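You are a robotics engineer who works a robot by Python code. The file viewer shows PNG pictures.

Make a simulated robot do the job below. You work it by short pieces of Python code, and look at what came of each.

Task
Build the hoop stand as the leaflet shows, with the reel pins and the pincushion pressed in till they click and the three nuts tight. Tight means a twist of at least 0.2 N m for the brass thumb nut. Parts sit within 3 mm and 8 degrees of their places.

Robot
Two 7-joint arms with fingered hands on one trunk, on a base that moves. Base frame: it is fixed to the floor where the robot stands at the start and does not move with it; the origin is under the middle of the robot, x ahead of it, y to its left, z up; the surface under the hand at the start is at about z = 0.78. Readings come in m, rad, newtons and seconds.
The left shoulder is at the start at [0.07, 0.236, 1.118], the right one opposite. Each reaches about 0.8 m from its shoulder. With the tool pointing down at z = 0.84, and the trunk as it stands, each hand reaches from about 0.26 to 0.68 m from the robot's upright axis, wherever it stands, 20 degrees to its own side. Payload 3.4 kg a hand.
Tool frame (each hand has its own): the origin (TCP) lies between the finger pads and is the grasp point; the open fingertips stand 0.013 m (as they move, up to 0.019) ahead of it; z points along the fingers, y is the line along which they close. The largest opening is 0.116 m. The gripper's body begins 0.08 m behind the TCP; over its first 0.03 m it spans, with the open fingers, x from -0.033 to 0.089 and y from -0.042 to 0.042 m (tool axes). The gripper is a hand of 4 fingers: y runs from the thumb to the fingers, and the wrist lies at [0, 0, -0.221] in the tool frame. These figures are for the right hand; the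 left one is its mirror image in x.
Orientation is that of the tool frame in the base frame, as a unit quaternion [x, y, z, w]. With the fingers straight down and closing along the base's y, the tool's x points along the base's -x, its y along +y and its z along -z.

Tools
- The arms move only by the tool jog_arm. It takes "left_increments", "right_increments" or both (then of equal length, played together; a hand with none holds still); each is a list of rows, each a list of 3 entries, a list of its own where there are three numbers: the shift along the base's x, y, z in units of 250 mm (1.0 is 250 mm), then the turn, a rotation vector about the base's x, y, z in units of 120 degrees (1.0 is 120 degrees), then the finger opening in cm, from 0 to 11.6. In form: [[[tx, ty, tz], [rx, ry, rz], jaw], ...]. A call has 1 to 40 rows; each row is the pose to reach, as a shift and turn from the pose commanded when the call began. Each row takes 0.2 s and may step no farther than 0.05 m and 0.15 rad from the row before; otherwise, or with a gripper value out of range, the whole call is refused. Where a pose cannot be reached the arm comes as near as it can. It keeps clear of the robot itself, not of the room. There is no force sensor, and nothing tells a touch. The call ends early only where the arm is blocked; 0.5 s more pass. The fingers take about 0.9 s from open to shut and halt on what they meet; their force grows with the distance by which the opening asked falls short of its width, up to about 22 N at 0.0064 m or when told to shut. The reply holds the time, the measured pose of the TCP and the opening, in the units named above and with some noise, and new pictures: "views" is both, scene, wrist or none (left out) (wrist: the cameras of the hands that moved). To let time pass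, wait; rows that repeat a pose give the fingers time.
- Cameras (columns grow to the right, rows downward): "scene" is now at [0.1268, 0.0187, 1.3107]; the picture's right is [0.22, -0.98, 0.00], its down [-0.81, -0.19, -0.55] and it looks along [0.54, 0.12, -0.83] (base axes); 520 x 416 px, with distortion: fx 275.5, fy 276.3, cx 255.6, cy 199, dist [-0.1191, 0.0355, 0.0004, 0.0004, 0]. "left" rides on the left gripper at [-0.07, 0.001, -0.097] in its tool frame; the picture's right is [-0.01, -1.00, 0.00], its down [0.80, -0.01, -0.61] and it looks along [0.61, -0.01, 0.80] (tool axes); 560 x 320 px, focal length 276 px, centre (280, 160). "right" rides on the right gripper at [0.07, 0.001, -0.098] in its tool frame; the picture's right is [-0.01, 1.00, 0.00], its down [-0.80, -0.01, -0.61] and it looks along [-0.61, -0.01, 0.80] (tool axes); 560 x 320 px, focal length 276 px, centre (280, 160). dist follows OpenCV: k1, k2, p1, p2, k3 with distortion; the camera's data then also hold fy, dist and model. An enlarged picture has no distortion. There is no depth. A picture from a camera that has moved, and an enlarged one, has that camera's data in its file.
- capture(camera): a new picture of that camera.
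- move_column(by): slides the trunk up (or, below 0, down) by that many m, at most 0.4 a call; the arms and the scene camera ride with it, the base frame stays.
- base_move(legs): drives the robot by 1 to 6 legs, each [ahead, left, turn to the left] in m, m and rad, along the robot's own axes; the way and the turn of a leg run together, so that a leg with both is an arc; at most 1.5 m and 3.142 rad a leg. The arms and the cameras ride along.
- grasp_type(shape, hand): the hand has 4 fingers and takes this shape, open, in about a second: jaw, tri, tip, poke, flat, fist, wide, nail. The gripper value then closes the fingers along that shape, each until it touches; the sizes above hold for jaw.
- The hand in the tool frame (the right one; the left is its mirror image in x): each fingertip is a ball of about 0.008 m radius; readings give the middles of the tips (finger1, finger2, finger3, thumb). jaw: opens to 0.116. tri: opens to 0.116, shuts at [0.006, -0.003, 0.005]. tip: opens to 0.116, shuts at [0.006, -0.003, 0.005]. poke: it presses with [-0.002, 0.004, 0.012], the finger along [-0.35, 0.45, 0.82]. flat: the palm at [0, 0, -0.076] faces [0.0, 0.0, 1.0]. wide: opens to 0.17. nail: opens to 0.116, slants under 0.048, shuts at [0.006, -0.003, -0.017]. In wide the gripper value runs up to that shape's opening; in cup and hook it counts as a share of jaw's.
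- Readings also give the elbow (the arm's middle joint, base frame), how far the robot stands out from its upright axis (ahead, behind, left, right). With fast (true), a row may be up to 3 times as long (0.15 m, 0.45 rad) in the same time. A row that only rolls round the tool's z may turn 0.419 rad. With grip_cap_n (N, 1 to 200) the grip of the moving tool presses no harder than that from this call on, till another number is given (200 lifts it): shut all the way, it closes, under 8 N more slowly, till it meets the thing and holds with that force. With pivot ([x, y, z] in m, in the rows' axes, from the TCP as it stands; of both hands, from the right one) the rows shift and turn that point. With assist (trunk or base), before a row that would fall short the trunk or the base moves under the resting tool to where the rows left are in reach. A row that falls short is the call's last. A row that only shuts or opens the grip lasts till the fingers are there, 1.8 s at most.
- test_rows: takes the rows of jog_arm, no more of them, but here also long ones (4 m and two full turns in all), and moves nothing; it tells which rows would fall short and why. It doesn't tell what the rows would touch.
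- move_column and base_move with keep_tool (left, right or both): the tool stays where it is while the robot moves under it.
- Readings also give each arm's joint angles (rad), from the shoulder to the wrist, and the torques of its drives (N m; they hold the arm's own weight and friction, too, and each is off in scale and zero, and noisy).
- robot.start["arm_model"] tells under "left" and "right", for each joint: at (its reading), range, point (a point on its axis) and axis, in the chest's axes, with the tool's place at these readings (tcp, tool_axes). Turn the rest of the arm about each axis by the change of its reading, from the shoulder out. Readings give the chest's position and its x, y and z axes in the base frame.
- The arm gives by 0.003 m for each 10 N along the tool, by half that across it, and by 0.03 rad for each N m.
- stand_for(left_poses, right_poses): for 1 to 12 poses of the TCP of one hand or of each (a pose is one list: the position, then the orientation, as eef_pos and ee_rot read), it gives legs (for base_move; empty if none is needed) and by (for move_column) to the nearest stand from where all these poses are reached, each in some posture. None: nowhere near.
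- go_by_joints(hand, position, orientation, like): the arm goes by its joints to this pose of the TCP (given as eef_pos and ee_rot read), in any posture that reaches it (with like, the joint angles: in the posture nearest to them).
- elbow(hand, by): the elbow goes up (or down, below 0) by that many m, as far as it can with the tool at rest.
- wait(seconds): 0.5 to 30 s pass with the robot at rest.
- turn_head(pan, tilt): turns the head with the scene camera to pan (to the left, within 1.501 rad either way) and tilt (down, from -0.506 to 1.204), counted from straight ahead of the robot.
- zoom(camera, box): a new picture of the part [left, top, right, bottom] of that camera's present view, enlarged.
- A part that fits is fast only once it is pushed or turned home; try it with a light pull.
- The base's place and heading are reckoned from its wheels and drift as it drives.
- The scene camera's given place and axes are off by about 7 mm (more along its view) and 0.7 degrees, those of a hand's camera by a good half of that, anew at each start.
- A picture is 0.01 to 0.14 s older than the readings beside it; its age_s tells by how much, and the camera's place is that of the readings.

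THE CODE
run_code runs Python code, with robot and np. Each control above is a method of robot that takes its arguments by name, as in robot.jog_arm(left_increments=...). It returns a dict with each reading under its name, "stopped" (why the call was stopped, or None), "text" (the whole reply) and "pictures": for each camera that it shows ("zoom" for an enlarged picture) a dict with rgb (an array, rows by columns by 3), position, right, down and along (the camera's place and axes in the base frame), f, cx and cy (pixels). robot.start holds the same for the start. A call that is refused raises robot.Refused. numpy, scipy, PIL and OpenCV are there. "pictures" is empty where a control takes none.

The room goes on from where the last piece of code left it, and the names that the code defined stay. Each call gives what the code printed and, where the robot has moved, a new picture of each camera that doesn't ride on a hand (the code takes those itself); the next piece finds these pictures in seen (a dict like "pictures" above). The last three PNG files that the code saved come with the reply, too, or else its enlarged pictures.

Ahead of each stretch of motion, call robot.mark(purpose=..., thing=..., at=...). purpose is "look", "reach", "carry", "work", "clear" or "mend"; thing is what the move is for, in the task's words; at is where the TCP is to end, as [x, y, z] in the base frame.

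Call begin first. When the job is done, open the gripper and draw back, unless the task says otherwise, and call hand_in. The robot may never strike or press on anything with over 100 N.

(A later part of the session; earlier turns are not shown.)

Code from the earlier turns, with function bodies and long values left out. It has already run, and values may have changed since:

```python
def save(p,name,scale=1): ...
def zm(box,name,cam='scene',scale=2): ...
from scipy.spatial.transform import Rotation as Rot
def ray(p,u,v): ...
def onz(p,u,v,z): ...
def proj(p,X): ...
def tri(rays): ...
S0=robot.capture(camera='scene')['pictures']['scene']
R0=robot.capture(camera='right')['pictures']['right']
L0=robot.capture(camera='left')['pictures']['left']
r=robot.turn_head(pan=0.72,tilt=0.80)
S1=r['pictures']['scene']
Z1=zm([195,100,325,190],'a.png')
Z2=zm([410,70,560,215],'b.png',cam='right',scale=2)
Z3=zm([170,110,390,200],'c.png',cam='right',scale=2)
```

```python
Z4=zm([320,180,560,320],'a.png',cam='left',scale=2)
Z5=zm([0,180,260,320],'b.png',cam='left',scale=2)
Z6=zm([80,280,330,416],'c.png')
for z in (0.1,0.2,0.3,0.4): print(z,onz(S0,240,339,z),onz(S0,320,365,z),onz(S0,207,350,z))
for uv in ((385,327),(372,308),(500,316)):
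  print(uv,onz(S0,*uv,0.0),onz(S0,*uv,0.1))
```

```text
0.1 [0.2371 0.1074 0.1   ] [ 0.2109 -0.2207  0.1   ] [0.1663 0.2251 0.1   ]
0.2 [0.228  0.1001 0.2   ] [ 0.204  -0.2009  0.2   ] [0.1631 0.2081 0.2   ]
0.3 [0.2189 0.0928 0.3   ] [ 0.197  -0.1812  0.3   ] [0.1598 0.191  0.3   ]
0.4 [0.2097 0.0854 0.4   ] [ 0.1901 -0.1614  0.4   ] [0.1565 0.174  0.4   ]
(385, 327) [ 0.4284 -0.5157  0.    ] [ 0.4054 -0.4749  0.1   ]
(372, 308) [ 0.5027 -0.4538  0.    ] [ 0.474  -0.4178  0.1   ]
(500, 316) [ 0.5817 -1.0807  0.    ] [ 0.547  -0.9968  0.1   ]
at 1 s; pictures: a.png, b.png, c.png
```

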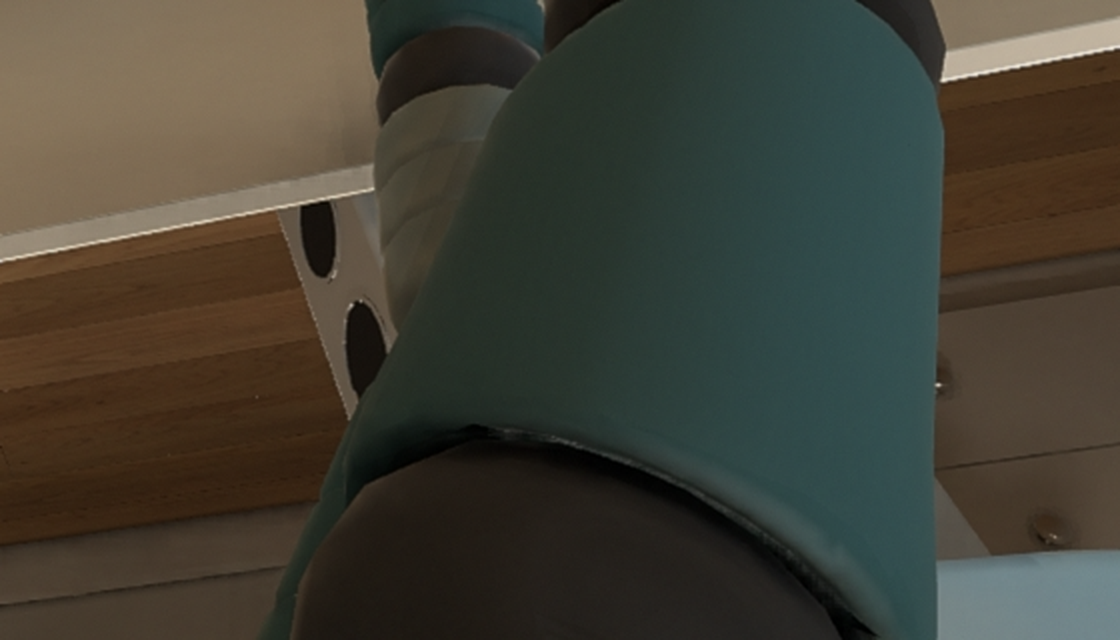

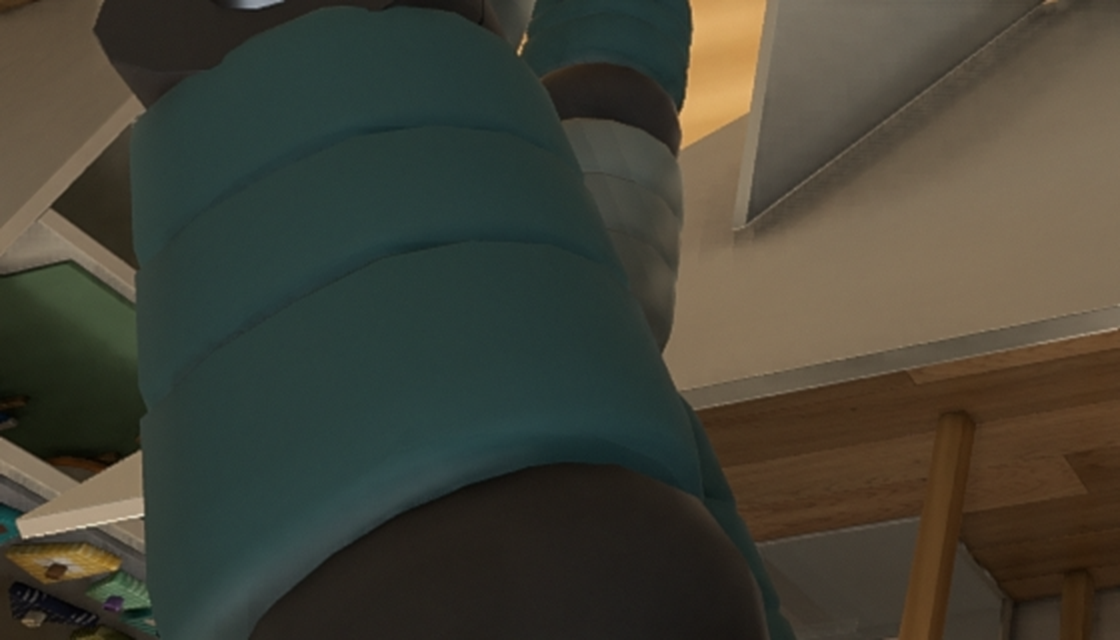

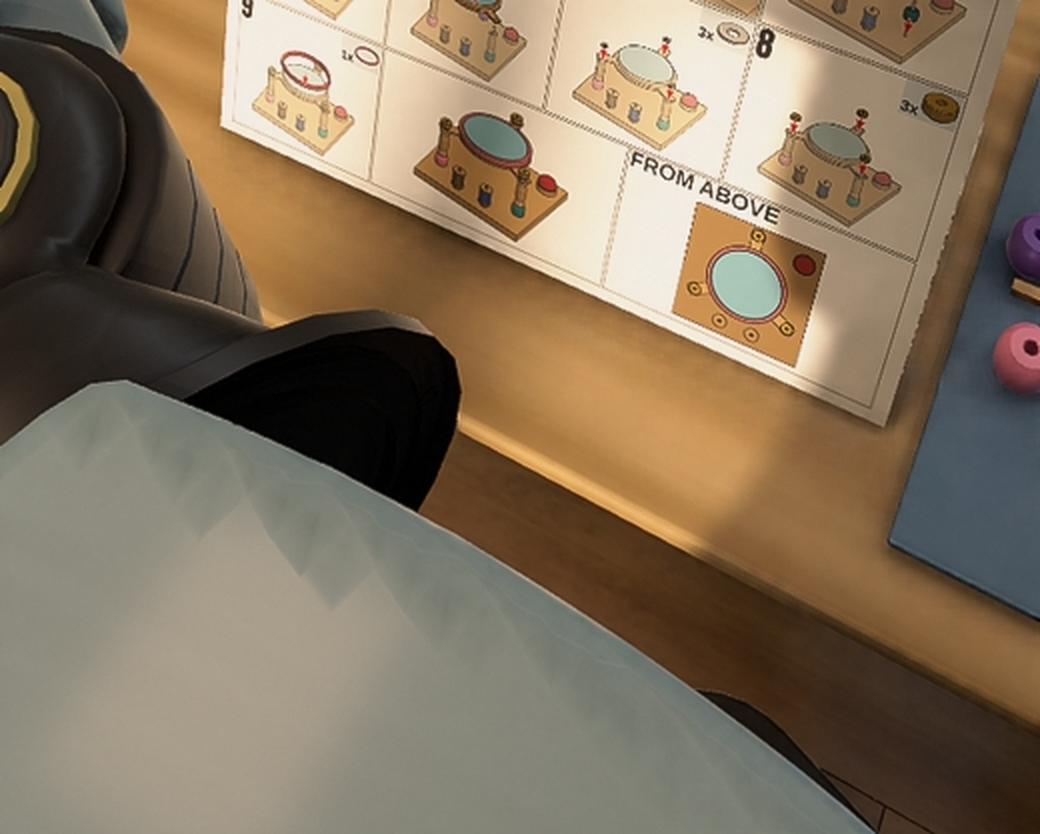

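```python
robot.mark(purpose='reach',thing='base plate behind the leaflet',at=[0.414,0.391,1.206])
r=robot.move_column(by=0.17)
print(r['text'])
S2=robot.capture(camera='scene')['pictures']['scene']
L2=robot.capture(camera='left')['pictures']['left']
R2=robot.capture(camera='right')['pictures']['right']
save(S2,'a.png',2);save(L2,'b.png',2);save(R2,'c.png',2)
```

```text
time_s: 4.0
left_eef_pos: [0.4127, 0.3924, 1.2051]
left_ee_rot: [0.0, 1.0, 0.0, -0.001]
left_gripper_width: 0.1159
left_shape: jaw
left_fingertips: [[-0.0194, 0.0658, 0.0054], [0.0192, 0.0663, 0.0046], [0.0197, -0.0657, 0.0046], [-0.0192, -0.0656, 0.0055]]
left_joint angles: [1.501, 1.34, -1.054, 1.826, 1.676, -2.011, 2.075]
left_joint torques: [8.23, 0.34, 5.65, -0.33, 0.03, -0.04, 0.0]
left_elbow: [0.156, 0.4972, 1.2964]
right_eef_pos: [0.4123, 0.0133, 1.2502]
right_ee_rot: [0.0, 1.0, -0.001, -0.001]
right_gripper_width: 0.1159
right_shape: jaw
right_fingertips: [[0.0192, 0.0659, 0.0049], [-0.0183, 0.0664, 0.0052], [-0.0193, -0.0662, 0.0053], [0.0189, -0.0656, 0.0051]]
right_joint angles: [1.717, 0.162, -1.159, 1.522, 1.707, -2.011, -0.15]
right_joint torques: [11.07, -0.67, 7.18, -0.77, 0.17, -0.23, -0.06]
right_elbow: [0.3409, -0.2524, 1.338]
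trunk travel left (down, up): [-0.795, 0.145]
robot x, y, heading: [0.0016, -0.0019, 0.003]
stands out: [0.509, 0.263, 0.565, 0.32]
chest position: [0.0039, 0.0018, 1.2876]
chest axes: [[1.0, 0.0, -0.0026], [0.0, 1.0, -0.0015], [0.0026, 0.0015, 1.0]]
head pan, tilt: [0.719, 0.799]
at 4 s; pictures: scene, a.png, b.png, c.png
```

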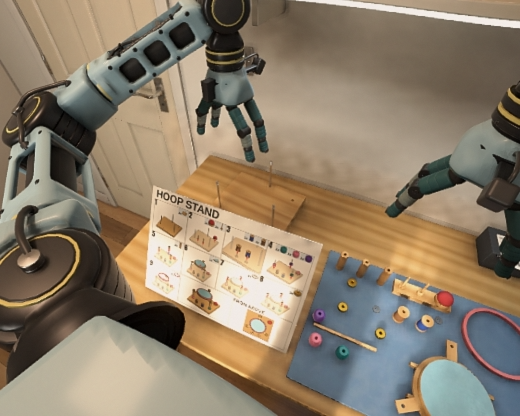

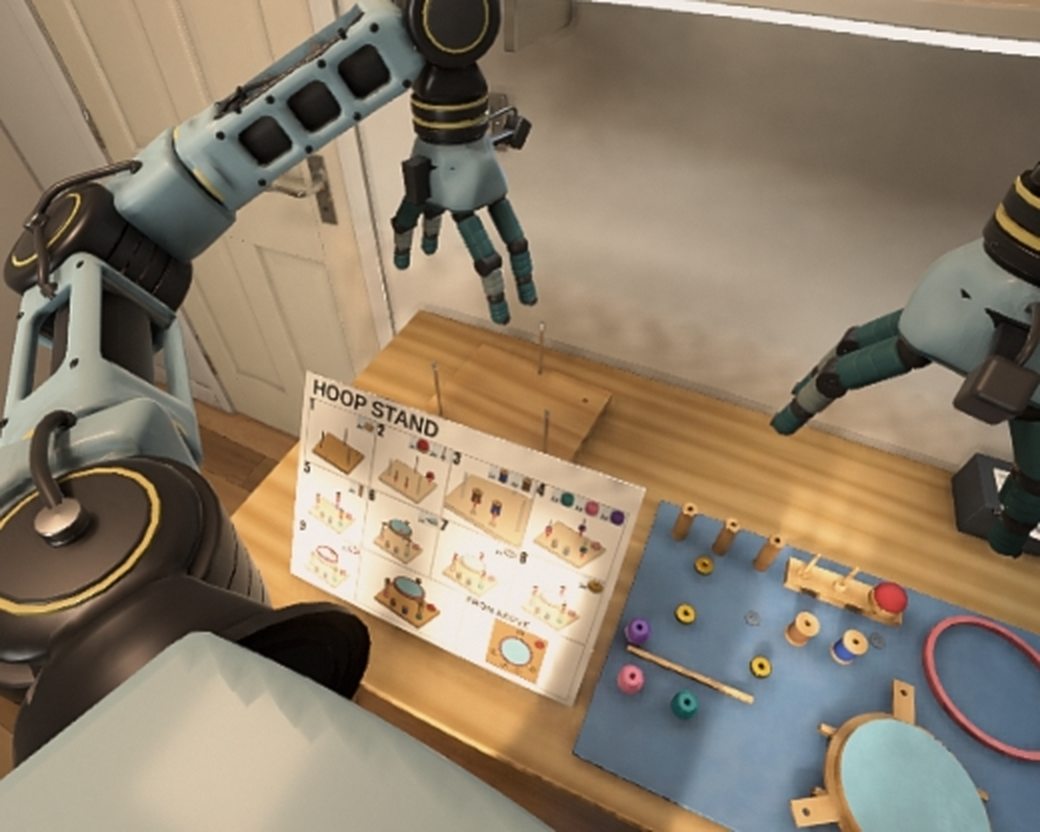

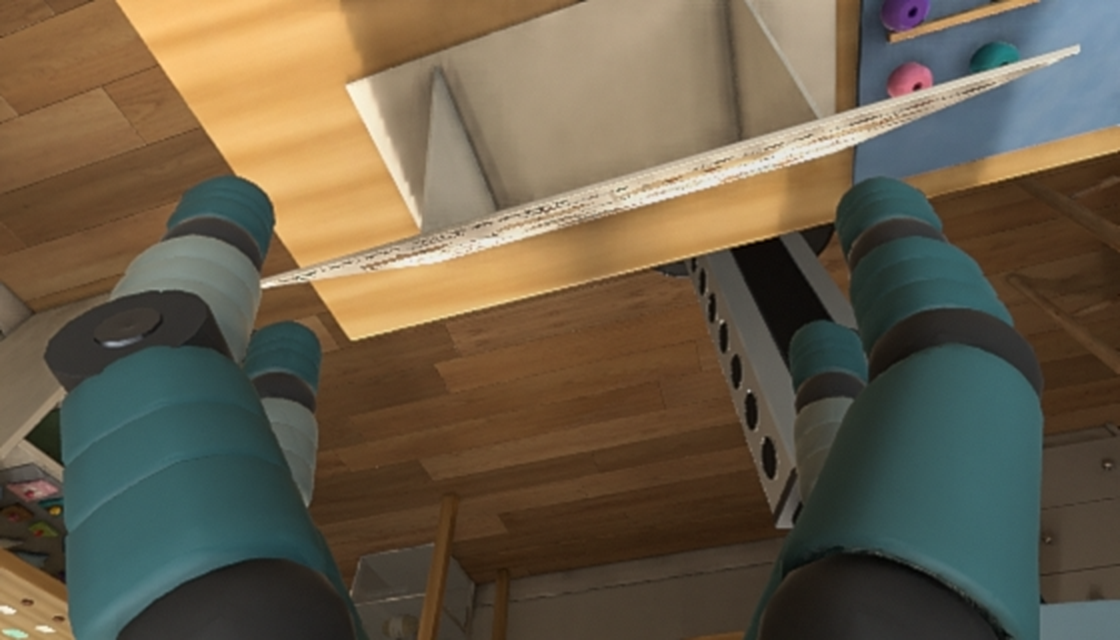

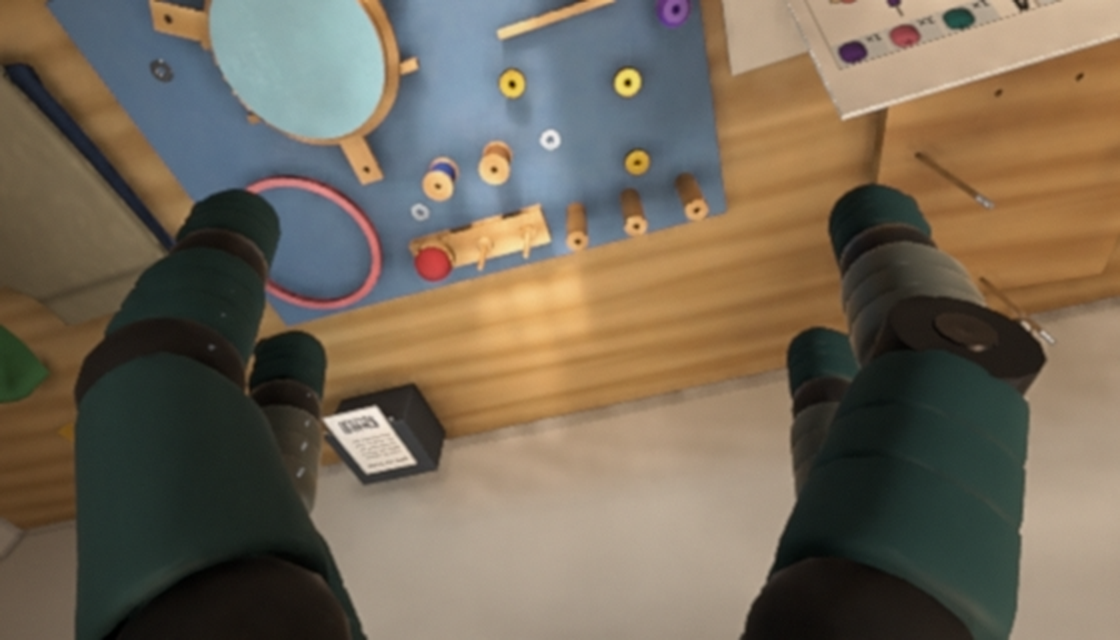

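```python
def az(p,u,v):
    o,d=ray(p,u/2,v/2); return o[:2],d[:2]/np.linalg.norm(d[:2])
for n,pts in dict(RL=[(690,265),(778,525)],FL=[(712,255),(793,490)],FR=[(802,236),(852,322)]).items():
    for q in pts:
        o,d=az(L2,*q); print(n,d,[ (round(y,2),round(o[0]+d[0]*(y-o[1])/d[1],3)) for y in (-0.08,-0.06,0.06,0.08)])
print('table near edge',onz(L2,352/2,340/2,.79),onz(L2,780/2,234/2,.79),onz(L2,1118/2,156/2,.79))
print('leaflet top',onz(L2,262/2,287/2,1.047),onz(L2,1080/2,48/2,1.047))
Z7=zm([300,90,450,280],'b.png',cam='left',scale=2)
robot.mark(purpose='look',thing='shelf over the table',at=[0.413,0.392,1.205])
r=robot.turn_head(pan=0.40,tilt=0.55)
S3=r['pictures']['scene']; save(S3,'a.png',2)
```

```text
RL [-0.909  -0.4168] [(-0.08, np.float64(-0.547)), (-0.06, np.float64(-0.504)), (0.06, np.float64(-0.242)), (0.08, np.float64(-0.198))]
RL [-0.9118 -0.4107] [(-0.08, np.float64(-0.566)), (-0.06, np.float64(-0.521)), (0.06, np.float64(-0.255)), (0.08, np.float64(-0.211))]
FL [-0.8766 -0.4813] [(-0.08, np.float64(-0.377)), (-0.06, np.float64(-0.341)), (0.06, np.float64(-0.122)), (0.08, np.float64(-0.086))]
FL [-0.8913 -0.4534] [(-0.08, np.float64(-0.446)), (-0.06, np.float64(-0.406)), (0.06, np.float64(-0.17)), (0.08, np.float64(-0.131))]
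FR [-0.7367 -0.6763] [(-0.08, np.float64(-0.031)), (-0.06, np.float64(-0.009)), (0.06, np.float64(0.122)), (0.08, np.float64(0.143))]
FR [-0.7492 -0.6623] [(-0.08, np.float64(-0.051)), (-0.06, np.float64(-0.028)), (0.06, np.float64(0.108)), (0.08, np.float64(0.13))]
table near edge [0.0581 0.638  0.79  ] [0.2065 0.1596 0.79  ] [ 0.2932 -0.1412  0.79  ]
leaflet top [0.3102 0.5564 1.047 ] [0.4356 0.1728 1.047 ]
at 5 s; pictures: scene, b.png, a.png
```

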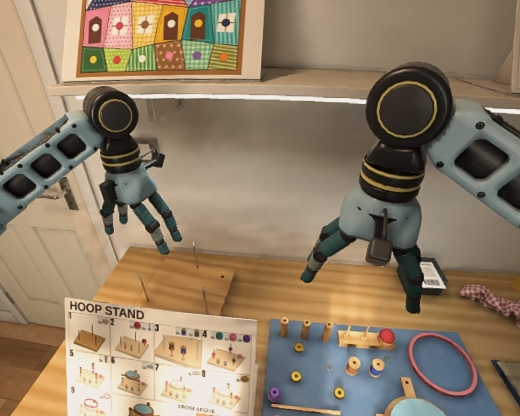

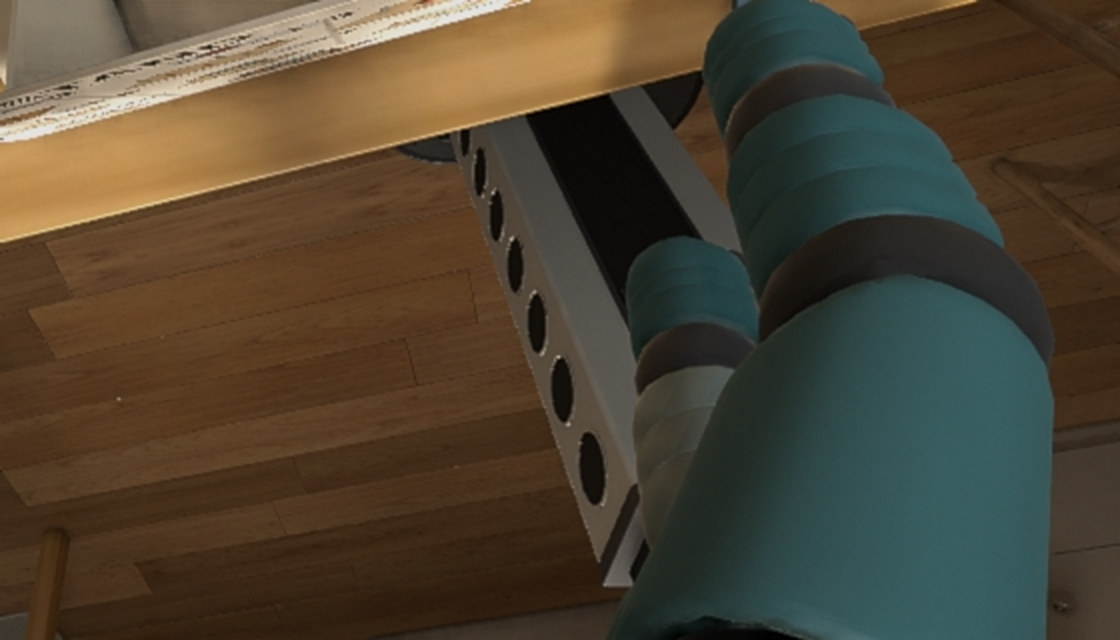

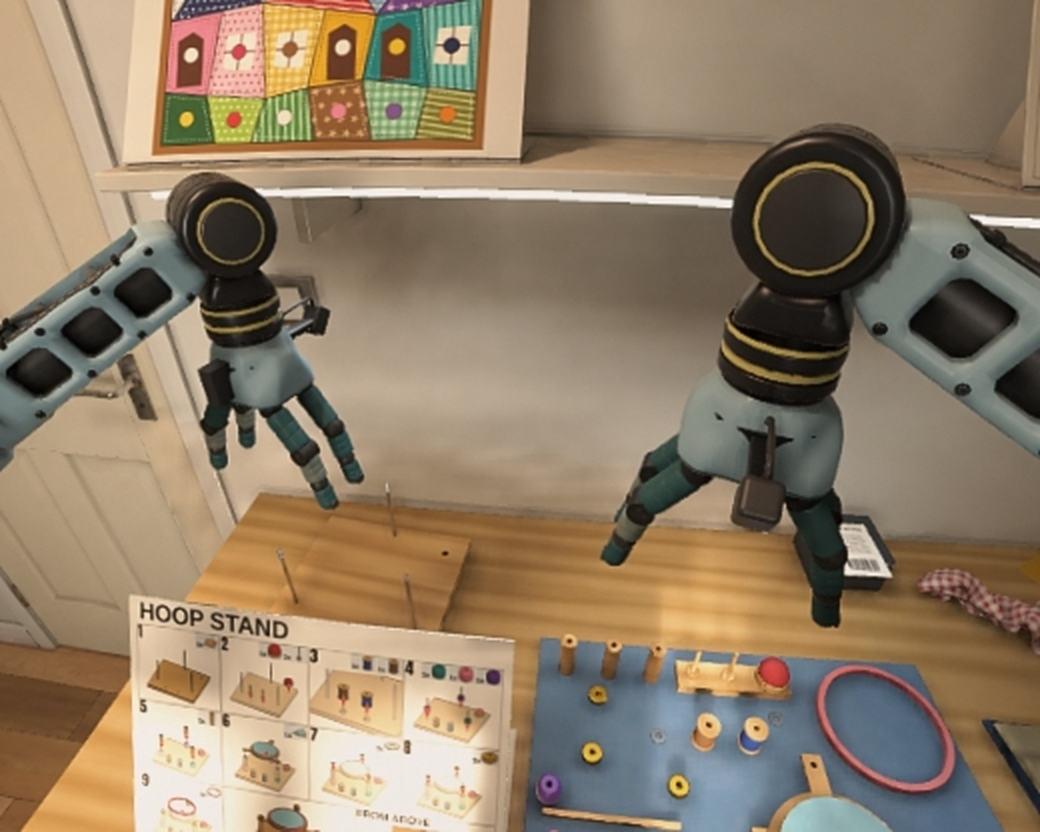

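```python
TH=np.radians(16.8); Rt=np.array([[np.cos(TH),-np.sin(TH),0],[np.sin(TH),np.cos(TH),0],[0,0,1]])
def T2W(p): return Rt@np.asarray(p,float)
def W2T(p): return Rt.T@np.asarray(p,float)
def onX(p,u,v,X):
    o,d=ray(p,u,v); o=W2T(o);d=W2T(d); return o+d*(X-o[0])/d[0]
print('wall',W2T(onz(S3,600/2,527/2,.79)))
b=onX(S3,640/2,140/2,0.89); print('shelf back',b,'front',W2T(onz(S3,640/2,172/2,b[2])))
f=W2T(onz(S3,640/2,172/2,b[2])); print('strip bottom',onX(S3,640/2,203/2,f[0]+0.02), 'bracket',onX(S3,305/2,240/2,f[0]+0.05))
print('strip tri',[ (X,onX(S2,800/2,22/2,X)[2], onX(S3,640/2,200/2,X)[2]) for X in (0.6,0.7,0.8)])
t=robot.test_rows(right_increments=[[[0,0,-0.8],[0,0,0],11.6],[[0.2,0,-1.4],[0,0,0],11.6]])
print(t)
import inspect
print([a for a in dir(robot) if not a.startswith('_')])
```

```text
wall [ 0.8921 -0.0892  0.79  ]
shelf back [ 0.89   -0.0851  1.4427] front [ 0.6395 -0.06    1.4427]
strip bottom [ 0.6595 -0.065   1.4129] bracket [0.6895 0.2718 1.363 ]
strip tri [(0.6, np.float64(1.4230512928103012), np.float64(1.4274679572741669)), (0.7, np.float64(1.4077338302269802), np.float64(1.407459761810961)), (0.8, np.float64(1.3924163676436592), np.float64(1.3874515663477551))]
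{'stopped': None, 'text': 'every row is in reach\nright fingertips at the last pose, as now bent (base frame): [[0.441, 0.078, 0.895], [0.479, 0.078, 0.895], [0.479, -0.054, 0.895], [0.441, -0.054, 0.895]]', 'every row is in reach': '', 'right fingertips at the last pose, as now bent (base frame)': [[0.441, 0.078, 0.895], [0.479, 0.078, 0.895], [0.479, -0.054, 0.895], [0.441, -0.054, 0.895]], 'pictures': {}}
['Refused', 'start']
at 5 s; pictures: scene
```

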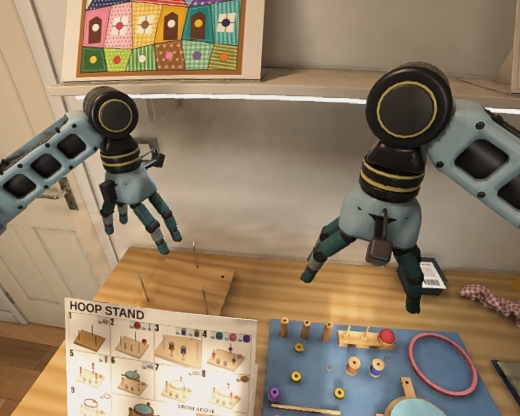

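```python
AM=robot.start['arm_model']
def fk(h,q):
    m=AM[h]; R=np.eye(3); t=np.zeros(3); pts=[];axs=[]
    for i in range(7):
        a=np.array(m['axis'][i]);a=a/np.linalg.norm(a);p=np.array(m['point'][i])
        pts.append(R@p+t);axs.append(R@a)
        Ri=Rot.from_rotvec(a*(q[i]-m['at'][i])).as_matrix()
        t=R@(p-Ri@p)+t; R=R@Ri
    return R@np.array(m['tcp'])+t, R@np.array(m['tool_axes']).T, np.array(pts), np.array(axs)
# analytic-ish swivel family through numeric IK
def ik(h,P,Rm,q0,elb=None,it=60):
    q=np.array(q0,float); rg=np.array(AM[h]['range'])
    for k in range(it):
        p,R,pts,axs=fk(h,q)
        e=np.r_[P-p,0.3*Rot.from_matrix(Rm@R.T).as_rotvec()]
        J=np.vstack([np.cross(axs,p-pts).T,0.3*axs.T])
        if elb is not None:
            Je=np.cross(axs,pts[3]-pts).T; Je[:,3:]=0
            e=np.r_[e,0.05*(elb-pts[3])*(k<it-10)];J=np.vstack([J,0.05*Je*(k<it-10)])
        dq=np.linalg.solve(J.T@J+1e-4*np.eye(7),J.T@e)
        dq*=min(1,0.4/np.abs(dq).max()) if np.abs(dq).max()>0 else 1
        q=np.clip(q+dq,rg[:,0],rg[:,1])
    p,R,pts,axs=fk(h,q)
    return q,np.linalg.norm(P-p)+0.3*np.linalg.norm(Rot.from_matrix(Rm@R.T).as_rotvec()),pts
for h in ('left','right'):
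    p,R,pts,axs=fk(h,np.zeros(7)); print(h,p,pts,axs,sep='\n')
MZ=0.793
rough=dict(sp1=(S0,250,159,MZ),sp2=(S0,274,158,MZ),sp3=(S0,297,157,MZ),pin1=(S0,321,150,MZ+.02),pin2=(S0,340,149,MZ+.02),pc=(S0,361,150,MZ+.025),
 brown=(S0,330,169,MZ+.04),blue=(S0,355,168,MZ+.04),purple=(S0,247,210,MZ+.028),pink=(S0,252,237,MZ+.028),teal=(S0,286,236,MZ+.028),
 nut1=(S0,268,167,MZ+.01),nut2=(S0,268,193,MZ+.01),nut3=(S0,315,202,MZ+.01),w1=(S0,303,183,MZ),w2=(S0,363,169,MZ),w3=(S0,461,237,MZ),hoop=(S0,402,227,MZ+.035),ring=(S0,418,166,MZ+.01))
RP={k:W2T(onz(*v)) for k,v in rough.items()}
for k,v in RP.items(): print(k,v)
for k,v in dict(rodF=(.69,.492,.93),rodR=(.544,.364,.93),rodL=(.506,.553,.93),pch=(.693,.394,.83),hR=onz(R2,998/2,92/2,.81),hL=onz(R2,1079/2,76/2,.81)).items(): RP[k]=W2T(v); print(k,RP[k])
```

```text
left
[ 0.069   0.2356 -0.7978]
[[ 0.0671  0.1675  0.0005]
 [ 0.0671  0.2344  0.0006]
 [ 0.0673  0.2345 -0.0815]
 [ 0.0965  0.2349 -0.2728]
 [ 0.068   0.235  -0.37  ]
 [ 0.0685  0.2353 -0.5764]
 [ 0.0686  0.2353 -0.6314]]
[[ 0.     -1.     -0.0015]
 [ 1.     -0.      0.0026]
 [-0.0026 -0.0015  1.    ]
 [ 0.0001 -1.     -0.0015]
 [-0.0025 -0.0014  1.    ]
 [ 0.0001 -1.     -0.0014]
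 [-0.0025 -0.0015  1.    ]]
right
[ 0.069  -0.2364 -0.7986]
[[ 0.0671 -0.1709  0.    ]
 [ 0.0671 -0.2378 -0.0001]
 [ 0.0673 -0.2376 -0.0821]
 [ 0.0964 -0.2373 -0.2736]
 [ 0.068  -0.2371 -0.3708]
 [ 0.0685 -0.2368 -0.5772]
 [ 0.0686 -0.2367 -0.6322]]
[[ 0.     -1.     -0.0015]
 [-1.      0.     -0.0025]
 [ 0.0025  0.0016 -1.    ]
 [-0.     -1.     -0.0016]
 [ 0.0024  0.0016 -1.    ]
 [-0.     -1.     -0.0016]
 [ 0.0024  0.0015 -1.    ]]
sp1 [ 0.5899 -0.0374  0.793 ]
sp2 [ 0.5892 -0.0977  0.793 ]
sp3 [ 0.5889 -0.1561  0.793 ]
pin1 [ 0.5906 -0.2145  0.813 ]
pin2 [ 0.5914 -0.2636  0.813 ]
pc [ 0.5807 -0.314   0.818 ]
brown [ 0.5126 -0.2151  0.833 ]
blue [ 0.5122 -0.2742  0.833 ]
purple [ 0.4249 -0.022   0.821 ]
pink [ 0.3626 -0.0285  0.821 ]
teal [ 0.36   -0.0953  0.821 ]
nut1 [ 0.5525 -0.0786  0.803 ]
nut2 [ 0.477  -0.0714  0.803 ]
nut3 [ 0.446  -0.1729  0.803 ]
w1 [ 0.5068 -0.1575  0.793 ]
w2 [ 0.5401 -0.3152  0.793 ]
w3 [ 0.3392 -0.4853  0.793 ]
hoop [ 0.3579 -0.3338  0.828 ]
ring [ 0.534 -0.457  0.803]
rodF [0.8028 0.2716 0.93  ]
rodR [0.626  0.1912 0.93  ]
rodL [0.6442 0.3831 0.93  ]
pch [0.7773 0.1769 0.83  ]
hR [0.5879 0.2605 0.81  ]
hL [0.5946 0.3289 0.81  ]
at 5 s; pictures: none, as the robot has not moved
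```

```python
LEAF=np.array([[0.322,0.030,0.79],[0.465,0.035,1.05],[0.462,0.442,1.05],[0.319,0.445,0.79]])
def leafdist(P):
    o=LEAF[0];a=LEAF[1]-o;b=LEAF[3]-o
    d=P-o;s=np.clip(d@a/(a@a),0,1);t=np.clip(d@b/(b@b),0,1)
    return np.linalg.norm(d-s[...,None]*a-t[...,None]*b,axis=-1)
def Rz(a): return Rot.from_rotvec([0,0,a]).as_matrix()
EO=np.array([0.029,0,-0.2735]);FO=np.array([-0.028,0,-0.3037])
def family(h,S,th,W,tz=np.array([0,0,-1.]),n=72):
    # S,W in table frame; th heading in table frame. returns swivel, elbows, ok, q(1..4,6)
    sg=1 if h=='left' else -1
    d=Rz(-th)@(W-S);L=np.linalg.norm(d);tzc=Rz(-th)@tz
    q4=np.linspace(0.035,2.513,400)
    w=EO+np.stack([FO[0]*np.cos(q4)-FO[2]*np.sin(q4),0*q4,FO[0]*np.sin(q4)+FO[2]*np.cos(q4)],-1)
    Ls=np.linalg.norm(w,axis=1)
    if L>Ls.max()-0.004 or L<Ls.min(): return None
    i0=Ls.argmax(); i=i0+np.abs(Ls[i0:]-L).argmin(); w=w[i];Q4=q4[i]
    u=d/L; a=np.array([0,0,-1.])-u*(-u[2]); a/=np.linalg.norm(a); b=np.cross(u,a)*sg
    wu=w/np.linalg.norm(w); e=EO-wu*(EO@wu); e/=np.linalg.norm(e); B=np.stack([wu,e,np.cross(wu,e)],1)
    ph=np.linspace(0,2*np.pi,n,endpoint=False)
    E=np.cos(ph)[:,None]*a+np.sin(ph)[:,None]*b
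    Rs=np.stack([np.broadcast_to(u,E.shape),E,np.cross(u,E)],2)@B.T
    eu=Rot.from_matrix(Rs).as_euler('YXZ')
    fa=Rs@np.array([np.sin(Q4),0,-np.cos(Q4)]); q6=np.arccos(np.clip(fa@tzc,-1,1))
    def lim(eu):
        q1=-eu[:,0];q1=(q1+2.2)%(2*np.pi)-2.2;q2=sg*eu[:,1];q2=(q2+2)%(2*np.pi)-2;q3=(sg*eu[:,2]+np.pi)%(2*np.pi)-np.pi
        return (q1>-1.1)&(q1<2.92)&(q2>-0.36)&(q2<2.5)&(np.abs(q3)<2.5),np.stack([q1,q2,q3],1)
    ok,qq=lim(eu)
    ok2,qq2=lim(np.stack([eu[:,0]+np.pi,np.pi-eu[:,1],eu[:,2]+np.pi],1))
    qq[~ok&ok2]=qq2[~ok&ok2]; ok=(ok|ok2)&(q6<1.98)
    El=Rs@EO
    s=np.linspace(0,1,9)[None,:,None]
    pts=np.concatenate([El[:,None]*s,El[:,None]*(1-s)+d*s,np.broadcast_to(d+tzc*0.14*s,(n,9,3))],1)
    Pw=pts@Rz(th).T+S
    cl=leafdist(Pw).min(1)-0.048
    pc=pts+np.array([0.067,0.236*sg,0])
    ch=np.linalg.norm(np.maximum(np.abs(pc-np.array([0.0,0,-0.02]))-np.array([0.14,0.14,0.25]),0),axis=-1)[:,4:].min(1)-0.05
    return dict(ph=np.degrees(ph),E=El@Rz(th).T+S,ok=ok,cl=cl,ch=ch,q=qq,q4=Q4,q6=q6,L=L)
def shoulder(h,X,Y,th,Z):
    sg=1 if h=='left' else -1
    return np.array([X,Y,Z])+Rz(th)@np.array([0.07,0.236*sg,0])
TG={k:v.copy() for k,v in RP.items()}
for k in ('sp1','sp2','sp3'): TG[k][2]=0.845
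for k in ('pin1','pin2','hR','hL'): TG[k][2]=0.845
for k in ('rodF','rodR','rodL'):
    TG[k][2]=0.88; TG[k+'hi']=TG[k]+[0,0,0.13]
def report(h,X,Y,thd,Z,verbose=True):
    S=shoulder(h,X,Y,np.radians(thd),Z);out={}
    for k,v in TG.items():
        f=family(h,S,np.radians(thd),v+[0,0,0.221])
        if f is None: out[k]='far';continue
        g=f['ok']&(f['cl']>0.02)&(f['ch']>0.0)
        out[k]=(f['ph'][g].min(),f['ph'][g].max(),int(g.sum())*5,round(f['L'],2)) if g.any() else 'none'
    if verbose:
        print(h,X,Y,thd,Z,'S',S)
        print('  ',{k:(v if isinstance(v,str) else tuple(round(float(x),2) for x in v)) for k,v in out.items()})
    return out
f=family('left',np.array([0.07,0.236,1.118]),0,np.array([0.4138,0.3908,1.257]));i=np.linalg.norm(f['E']-[0.154,0.4976,1.126],axis=1).argmin();print(f['ph'][i],f['q'][i],f['q4'],f['q6'][i],f['E'][i])
f=family('right',np.array([0.07,-0.236,1.118]),0,np.array([0.4106,0.0135,1.301]));i=np.linalg.norm(f['E']-[0.341,-0.2517,1.169],axis=1).argmin();print(f['ph'][i],f['q'][i],f['q4'],f['q6'][i],f['E'][i])
report('left',0.194,-0.125,-16.8,1.288)
report('right',0.19,0.27,20,1.288)
report('right',0.24,0.27,0,1.288);
```

```text
75.0 [ 1.5566  1.3417 -1.1207] 1.8112105263157892 1.9946039842105614 [0.1577 0.4964 1.1294]
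80.0 [ 1.7366  0.1635 -1.1847] 1.506894736842105 1.9887177212949698 [ 0.3387 -0.254   1.174 ]
left 0.194 -0.125 -16.8 1.288 S [0.3292 0.0807 1.288 ]
   {'sp1': (70.0, 120.0, 55.0, 0.36), 'sp2': (65.0, 125.0, 65.0, 0.39), 'sp3': (60.0, 130.0, 75.0, 0.42), 'pin1': (55.0, 135.0, 85.0, 0.45), 'pin2': (50.0, 135.0, 90.0, 0.49), 'pc': (20.0, 135.0, 120.0, 0.53), 'brown': (60.0, 135.0, 80.0, 0.42), 'blue': (55.0, 135.0, 85.0, 0.46), 'purple': 'none', 'pink': 'none', 'teal': 'none', 'nut1': (75.0, 120.0, 50.0, 0.38), 'nut2': (105.0, 115.0, 15.0, 0.34), 'nut3': (75.0, 120.0, 50.0, 0.38), 'w1': (75.0, 125.0, 55.0, 0.4), 'w2': (25.0, 130.0, 95.0, 0.53), 'w3': 'far', 'hoop': (50.0, 85.0, 40.0, 0.48), 'ring': 'far', 'rodF': (0.0, 355.0, 280.0, 0.54), 'rodR': (70.0, 255.0, 140.0, 0.37), 'rodL': (65.0, 315.0, 255.0, 0.48), 'pch': (60.0, 315.0, 175.0, 0.52), 'hR': (95.0, 300.0, 170.0, 0.39), 'hL': (95.0, 300.0, 185.0, 0.43), 'rodFhi': (20.0, 340.0, 295.0, 0.51), 'rodRhi': (55.0, 240.0, 150.0, 0.32), 'rodLhi': (45.0, 315.0, 275.0, 0.44)}
right 0.19 0.27 20 1.288 S [0.3365 0.0722 1.288 ]
   {'sp1': (30.0, 260.0, 185.0, 0.35), 'sp2': (15.0, 295.0, 255.0, 0.38), 'sp3': (10.0, 300.0, 280.0, 0.41), 'pin1': (5.0, 305.0, 305.0, 0.44), 'pin2': (0.0, 310.0, 315.0, 0.48), 'pc': (0.0, 355.0, 280.0, 0.52), 'brown': (0.0, 300.0, 305.0, 0.41), 'blue': (0.0, 305.0, 310.0, 0.45), 'purple': 'none', 'pink': 'none', 'teal': (70.0, 215.0, 55.0, 0.3), 'nut1': (20.0, 285.0, 190.0, 0.37), 'nut2': (25.0, 180.0, 110.0, 0.33), 'nut3': (0.0, 290.0, 205.0, 0.38), 'w1': (5.0, 290.0, 195.0, 0.4), 'w2': (0.0, 355.0, 230.0, 0.52), 'w3': 'far', 'hoop': (0.0, 355.0, 265.0, 0.47), 'ring': 'far', 'rodF': (0.0, 355.0, 180.0, 0.54), 'rodR': (55.0, 120.0, 70.0, 0.36), 'rodL': (45.0, 140.0, 100.0, 0.48), 'pch': (45.0, 230.0, 105.0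, 0.51), 'hR': (60.0, 125.0, 70.0, 0.38), 'hL': (55.0, 130.0, 80.0, 0.43), 'rodFhi': (25.0, 335.0, 125.0, 0.51), 'rodRhi': (55.0, 135.0, 85.0, 0.32), 'rodLhi': (45.0, 145.0, 105.0, 0.44)}
right 0.24 0.27 0 1.288 S [0.31  0.034 1.288]
   {'sp1': (20.0, 120.0, 105.0, 0.36), 'sp2': (5.0, 235.0, 125.0, 0.38), 'sp3': (0.0, 255.0, 190.0, 0.4), 'pin1': (0.0, 355.0, 250.0, 0.44), 'pin2': (0.0, 355.0, 245.0, 0.47), 'pc': (0.0, 355.0, 275.0, 0.51), 'brown': (0.0, 355.0, 265.0, 0.4), 'blue': (0.0, 355.0, 280.0, 0.44), 'purple': 'none', 'pink': 'none', 'teal': (45.0, 180.0, 65.0, 0.28), 'nut1': (10.0, 125.0, 120.0, 0.38), 'nut2': (5.0, 120.0, 120.0, 0.33), 'nut3': (5.0, 280.0, 190.0, 0.36), 'w1': (0.0, 355.0, 170.0, 0.39), 'w2': (0.0, 355.0, 260.0, 0.5), 'w3': 'far', 'hoop': (0.0, 355.0, 360.0, 0.44), 'ring': 'far', 'rodF': 'far', 'rodR': (50.0, 135.0, 90.0, 0.4), 'rodL': (40.0, 125.0, 90.0, 0.52), 'pch': (35.0, 135.0, 105.0, 0.54), 'hR': (60.0, 135.0, 80.0, 0.42), 'hL': (60.0, 140.0, 85.0, 0.47), 'rodFhi': (5.0, 145.0, 145.0, 0.55), 'rodRhi': (55.0, 145.0, 95.0, 0.36), 'rodLhi': (35.0, 145.0, 115.0, 0.49)}
at 5 s; pictures: none, as the robot has not moved
```

```python
for Z in (1.34,1.37): report('left',0.194,-0.135,-16.8,Z)
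report('left',0.15,-0.09,-30,1.35)
def tiltv(ax_deg,tilt):  # tool z leaning so that the wrist lies toward direction ax_deg
    a=np.radians(ax_deg);t=np.radians(tilt); return -np.array([np.cos(a)*np.sin(t),np.sin(a)*np.sin(t),np.cos(t)])
for (X,Y,thd,Z) in ((0.194,-0.135,-16.8,1.35),(0.194,-0.135,-16.8,1.42),(0.10,-0.2,-16.8,1.35),(0.10,-0.25,-16.8,1.35),(0.194,-0.25,-16.8,1.35),(0.194,-0.25,-16.8,1.42)):
  S=shoulder('left',X,Y,np.radians(thd),Z)
  for k in ('purple','pink','teal','nut2'):
    s=''
    for tl in (0,10,15):
      tz=tiltv(-90,tl);f=family('left',S,np.radians(thd),TG[k]-[0,0,.008]-0.221*tz,tz)
      g=f['ok']&(f['cl']>0.015)&(f['ch']>0.0)
      s+=f" | {tl}: {f['ph'][g].min() if g.any() else '-'}..{f['ph'][g].max() if g.any() else '-'} cl {f['cl'][f['ok']].max():.3f} ch {f['ch'][f['ok']].max():.3f}"
    print(X,Y,Z,k,s)
```

```text
left 0.194 -0.135 -16.8 1.34 S [0.3292 0.0707 1.34  ]
   {'sp1': (60.0, 125.0, 70.0, 0.39), 'sp2': (55.0, 125.0, 75.0, 0.41), 'sp3': (50.0, 130.0, 85.0, 0.44), 'pin1': (5.0, 130.0, 95.0, 0.47), 'pin2': (10.0, 130.0, 110.0, 0.51), 'pc': (25.0, 125.0, 105.0, 0.55), 'brown': (10.0, 125.0, 80.0, 0.44), 'blue': (15.0, 130.0, 95.0, 0.48), 'purple': 'none', 'pink': 'none', 'teal': 'none', 'nut1': (70.0, 120.0, 55.0, 0.41), 'nut2': (105.0, 115.0, 15.0, 0.38), 'nut3': (70.0, 115.0, 50.0, 0.42), 'w1': (70.0, 120.0, 55.0, 0.44), 'w2': (30.0, 120.0, 95.0, 0.55), 'w3': 'far', 'hoop': (55.0, 70.0, 20.0, 0.5), 'ring': 'far', 'rodF': (0.0, 355.0, 285.0, 0.57), 'rodR': (55.0, 265.0, 145.0, 0.4), 'rodL': (35.0, 330.0, 210.0, 0.5), 'pch': (0.0, 355.0, 280.0, 0.54), 'hR': (85.0, 305.0, 145.0, 0.42), 'hL': (80.0, 310.0, 155.0, 0.46), 'rodFhi': (0.0, 355.0, 305.0, 0.53), 'rodRhi': (45.0, 250.0, 175.0, 0.34), 'rodLhi': (25.0, 335.0, 315.0, 0.46)}
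left 0.194 -0.135 -16.8 1.37 S [0.3292 0.0707 1.37  ]
   {'sp1': (55.0, 125.0, 75.0, 0.41), 'sp2': (50.0, 125.0, 80.0, 0.43), 'sp3': (0.0, 125.0, 90.0, 0.46), 'pin1': (5.0, 130.0, 120.0, 0.49), 'pin2': (10.0, 130.0, 125.0, 0.52), 'pc': (40.0, 120.0, 85.0, 0.57), 'brown': (15.0, 125.0, 90.0, 0.46), 'blue': (20.0, 125.0, 110.0, 0.5), 'purple': 'none', 'pink': 'none', 'teal': 'none', 'nut1': (70.0, 125.0, 60.0, 0.44), 'nut2': (100.0, 355.0, 35.0, 0.4), 'nut3': (15.0, 110.0, 65.0, 0.44), 'w1': (0.0, 120.0, 70.0, 0.46), 'w2': (55.0, 100.0, 50.0, 0.57), 'w3': 'far', 'hoop': 'none', 'ring': 'far', 'rodF': 'far', 'rodR': (45.0, 270.0, 125.0, 0.42), 'rodL': (0.0, 355.0, 275.0, 0.52), 'pch': (0.0, 355.0, 285.0, 0.56), 'hR': (75.0, 315.0, 150.0, 0.44), 'hL': (75.0, 320.0, 160.0, 0.48), 'rodFhi': (0.0, 355.0, 280.0, 0.53), 'rodRhi': (35.0, 325.0, 185.0, 0.35), 'rodLhi': (0.0, 355.0, 360.0, 0.46)}
left 0.15 -0.09 -30 1.35 S [0.3286 0.0794 1.35  ]
   {'sp1': (55.0, 125.0, 75.0, 0.4), 'sp2': (50.0, 125.0, 80.0, 0.42), 'sp3': (50.0, 355.0, 95.0, 0.45), 'pin1': (0.0, 355.0, 110.0, 0.49), 'pin2': (0.0, 355.0, 140.0, 0.52), 'pc': (0.0, 130.0, 135.0, 0.56), 'brown': (0.0, 125.0, 95.0, 0.46), 'blue': (5.0, 130.0, 115.0, 0.5), 'purple': 'none', 'pink': 'none', 'teal': (75.0, 100.0, 30.0, 0.36), 'nut1': (70.0, 125.0, 60.0, 0.43), 'nut2': (100.0, 350.0, 35.0, 0.39), 'nut3': (5.0, 120.0, 75.0, 0.43), 'w1': (0.0, 355.0, 70.0, 0.45), 'w2': (10.0, 125.0, 120.0, 0.56), 'w3': 'far', 'hoop': (30.0, 110.0, 85.0, 0.51), 'ring': 'far', 'rodF': (0.0, 355.0, 285.0, 0.57), 'rodR': (50.0, 315.0, 215.0, 0.4), 'rodL': (30.0, 335.0, 240.0, 0.5), 'pch': (0.0, 355.0, 280.0, 0.55), 'hR': (80.0, 310.0, 145.0, 0.43), 'hL': (80.0, 315.0, 150.0, 0.46), 'rodFhi': (0.0, 355.0, 340.0, 0.53), 'rodRhi': (40.0, 320.0, 285.0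, 0.34), 'rodLhi': (25.0, 335.0, 315.0, 0.45)}
0.194 -0.135 1.35 purple  | 0: -..- cl 0.008 ch 0.023 | 10: 0.0..20.0 cl 0.031 ch 0.025 | 15: 10.0..105.0 cl 0.038 ch 0.030
0.194 -0.135 1.35 pink  | 0: -..- cl 0.014 ch -0.003 | 10: -..- cl 0.028 ch -0.011 | 15: -..- cl 0.034 ch -0.009
0.194 -0.135 1.35 teal  | 0: -..- cl 0.080 ch -0.016 | 10: -..- cl 0.094 ch -0.006 | 15: -..- cl 0.101 ch -0.000
0.194 -0.135 1.35 nut2  | 0: 100.0..355.0 cl 0.046 ch 0.074 | 10: 0.0..355.0 cl 0.074 ch 0.083 | 15: 0.0..115.0 cl 0.086 ch 0.085
0.194 -0.135 1.42 purple  | 0: -..- cl 0.008 ch 0.070 | 10: 0.0..355.0 cl 0.031 ch 0.058 | 15: 0.0..355.0 cl 0.038 ch 0.058
0.194 -0.135 1.42 pink  | 0: -..- cl 0.014 ch 0.054 | 10: 0.0..355.0 cl 0.028 ch 0.040 | 15: 0.0..355.0 cl 0.034 ch 0.037
0.194 -0.135 1.42 teal  | 0: 0.0..355.0 cl 0.080 ch 0.029 | 10: 0.0..355.0 cl 0.094 ch 0.023 | 15: 0.0..355.0 cl 0.101 ch 0.027
0.194 -0.135 1.42 nut2  | 0: 0.0..355.0 cl 0.049 ch 0.094 | 10: 0.0..355.0 cl 0.075 ch 0.087 | 15: 0.0..355.0 cl 0.087 ch 0.081
0.1 -0.2 1.35 purple  | 0: -..- cl 0.008 ch 0.127 | 10: 0.0..355.0 cl 0.031 ch 0.112 | 15: 0.0..355.0 cl 0.038 ch 0.109
0.1 -0.2 1.35 pink  | 0: -..- cl 0.014 ch 0.075 | 10: 0.0..355.0 cl 0.028 ch 0.056 | 15: 0.0..355.0 cl 0.034 ch 0.053
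0.1 -0.2 1.35 teal  | 0: 0.0..355.0 cl 0.080 ch 0.045 | 10: 0.0..355.0 cl 0.094 ch 0.050 | 15: 0.0..110.0 cl 0.101 ch 0.055
0.1 -0.2 1.35 nut2  | 0: 0.0..355.0 cl 0.058 ch 0.145 | 10: 0.0..355.0 cl 0.090 ch 0.133 | 15: 0.0..355.0 cl 0.108 ch 0.126
0.1 -0.25 1.35 purple  | 0: -..- cl 0.008 ch 0.155 | 10: 0.0..355.0 cl 0.031 ch 0.133 | 15: 0.0..355.0 cl 0.038 ch 0.125
0.1 -0.25 1.35 pink  | 0: -..- cl 0.014 ch 0.111 | 10: 0.0..355.0 cl 0.028 ch 0.084 | 15: 0.0..355.0 cl 0.034 ch 0.074
0.1 -0.25 1.35 teal  | 0: 0.0..355.0 cl 0.080 ch 0.063 | 10: 0.0..355.0 cl 0.094 ch 0.049 | 15: 0.0..355.0 cl 0.101 ch 0.049
0.1 -0.25 1.35 nut2  | 0: 0.0..355.0 cl 0.061 ch 0.157 | 10: 0.0..355.0 cl 0.097 ch 0.147 | 15: 0.0..355.0 cl 0.108 ch 0.141
0.194 -0.25 1.35 purple  | 0: -..- cl 0.008 ch 0.103 | 10: 0.0..355.0 cl 0.031 ch 0.071 | 15: 0.0..355.0 cl 0.038 ch 0.059
0.194 -0.25 1.35 pink  | 0: -..- cl 0.014 ch 0.079 | 10: 0.0..355.0 cl 0.028 ch 0.047 | 15: 0.0..355.0 cl 0.034 ch 0.035
0.194 -0.25 1.35 teal  | 0: 0.0..355.0 cl 0.080 ch 0.023 | 10: 0.0..355.0 cl 0.094 ch 0.003 | 15: 0.0..50.0 cl 0.101 ch 0.003
0.194 -0.25 1.35 nut2  | 0: 0.0..355.0 cl 0.059 ch 0.100 | 10: 0.0..355.0 cl 0.093 ch 0.084 | 15: 0.0..355.0 cl 0.108 ch 0.081
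0.194 -0.25 1.42 purple  | 0: -..- cl 0.008 ch 0.136 | 10: 0.0..355.0 cl 0.031 ch 0.113 | 15: 0.0..355.0 cl 0.038 ch 0.103
0.194 -0.25 1.42 pink  | 0: -..- cl 0.014 ch 0.117 | 10: 0.0..355.0 cl 0.028 ch 0.095 | 15: 0.0..355.0 cl 0.034 ch 0.086
0.194 -0.25 1.42 teal  | 0: 0.0..355.0 cl 0.080 ch 0.076 | 10: 0.0..355.0 cl 0.094 ch 0.060 | 15: 0.0..355.0 cl 0.101 ch 0.054
0.194 -0.25 1.42 nut2  | 0: 0.0..355.0 cl 0.061 ch 0.134 | 10: 0.0..355.0 cl 0.095 ch 0.117 | 15: 0.0..355.0 cl 0.108 ch 0.110
at 5 s; pictures: none, as the robot has not moved
```

```python
Za=zm([330,316,417,386],'a.png')
Zb=zm([260,312,347,382],'b.png')
Zc=zm([198,75,291,128+20],'c.png',cam='right')
for Z in (Za,Zb,Zc): print(Z['f'],Z['cx'],Z['cy'])
```

```text
1394.0 -377.3 -607.6
1454.9 -8.4 -606.5
1209.1 435.6 372.6
at 5 s; pictures: a.png, b.png, c.png
```

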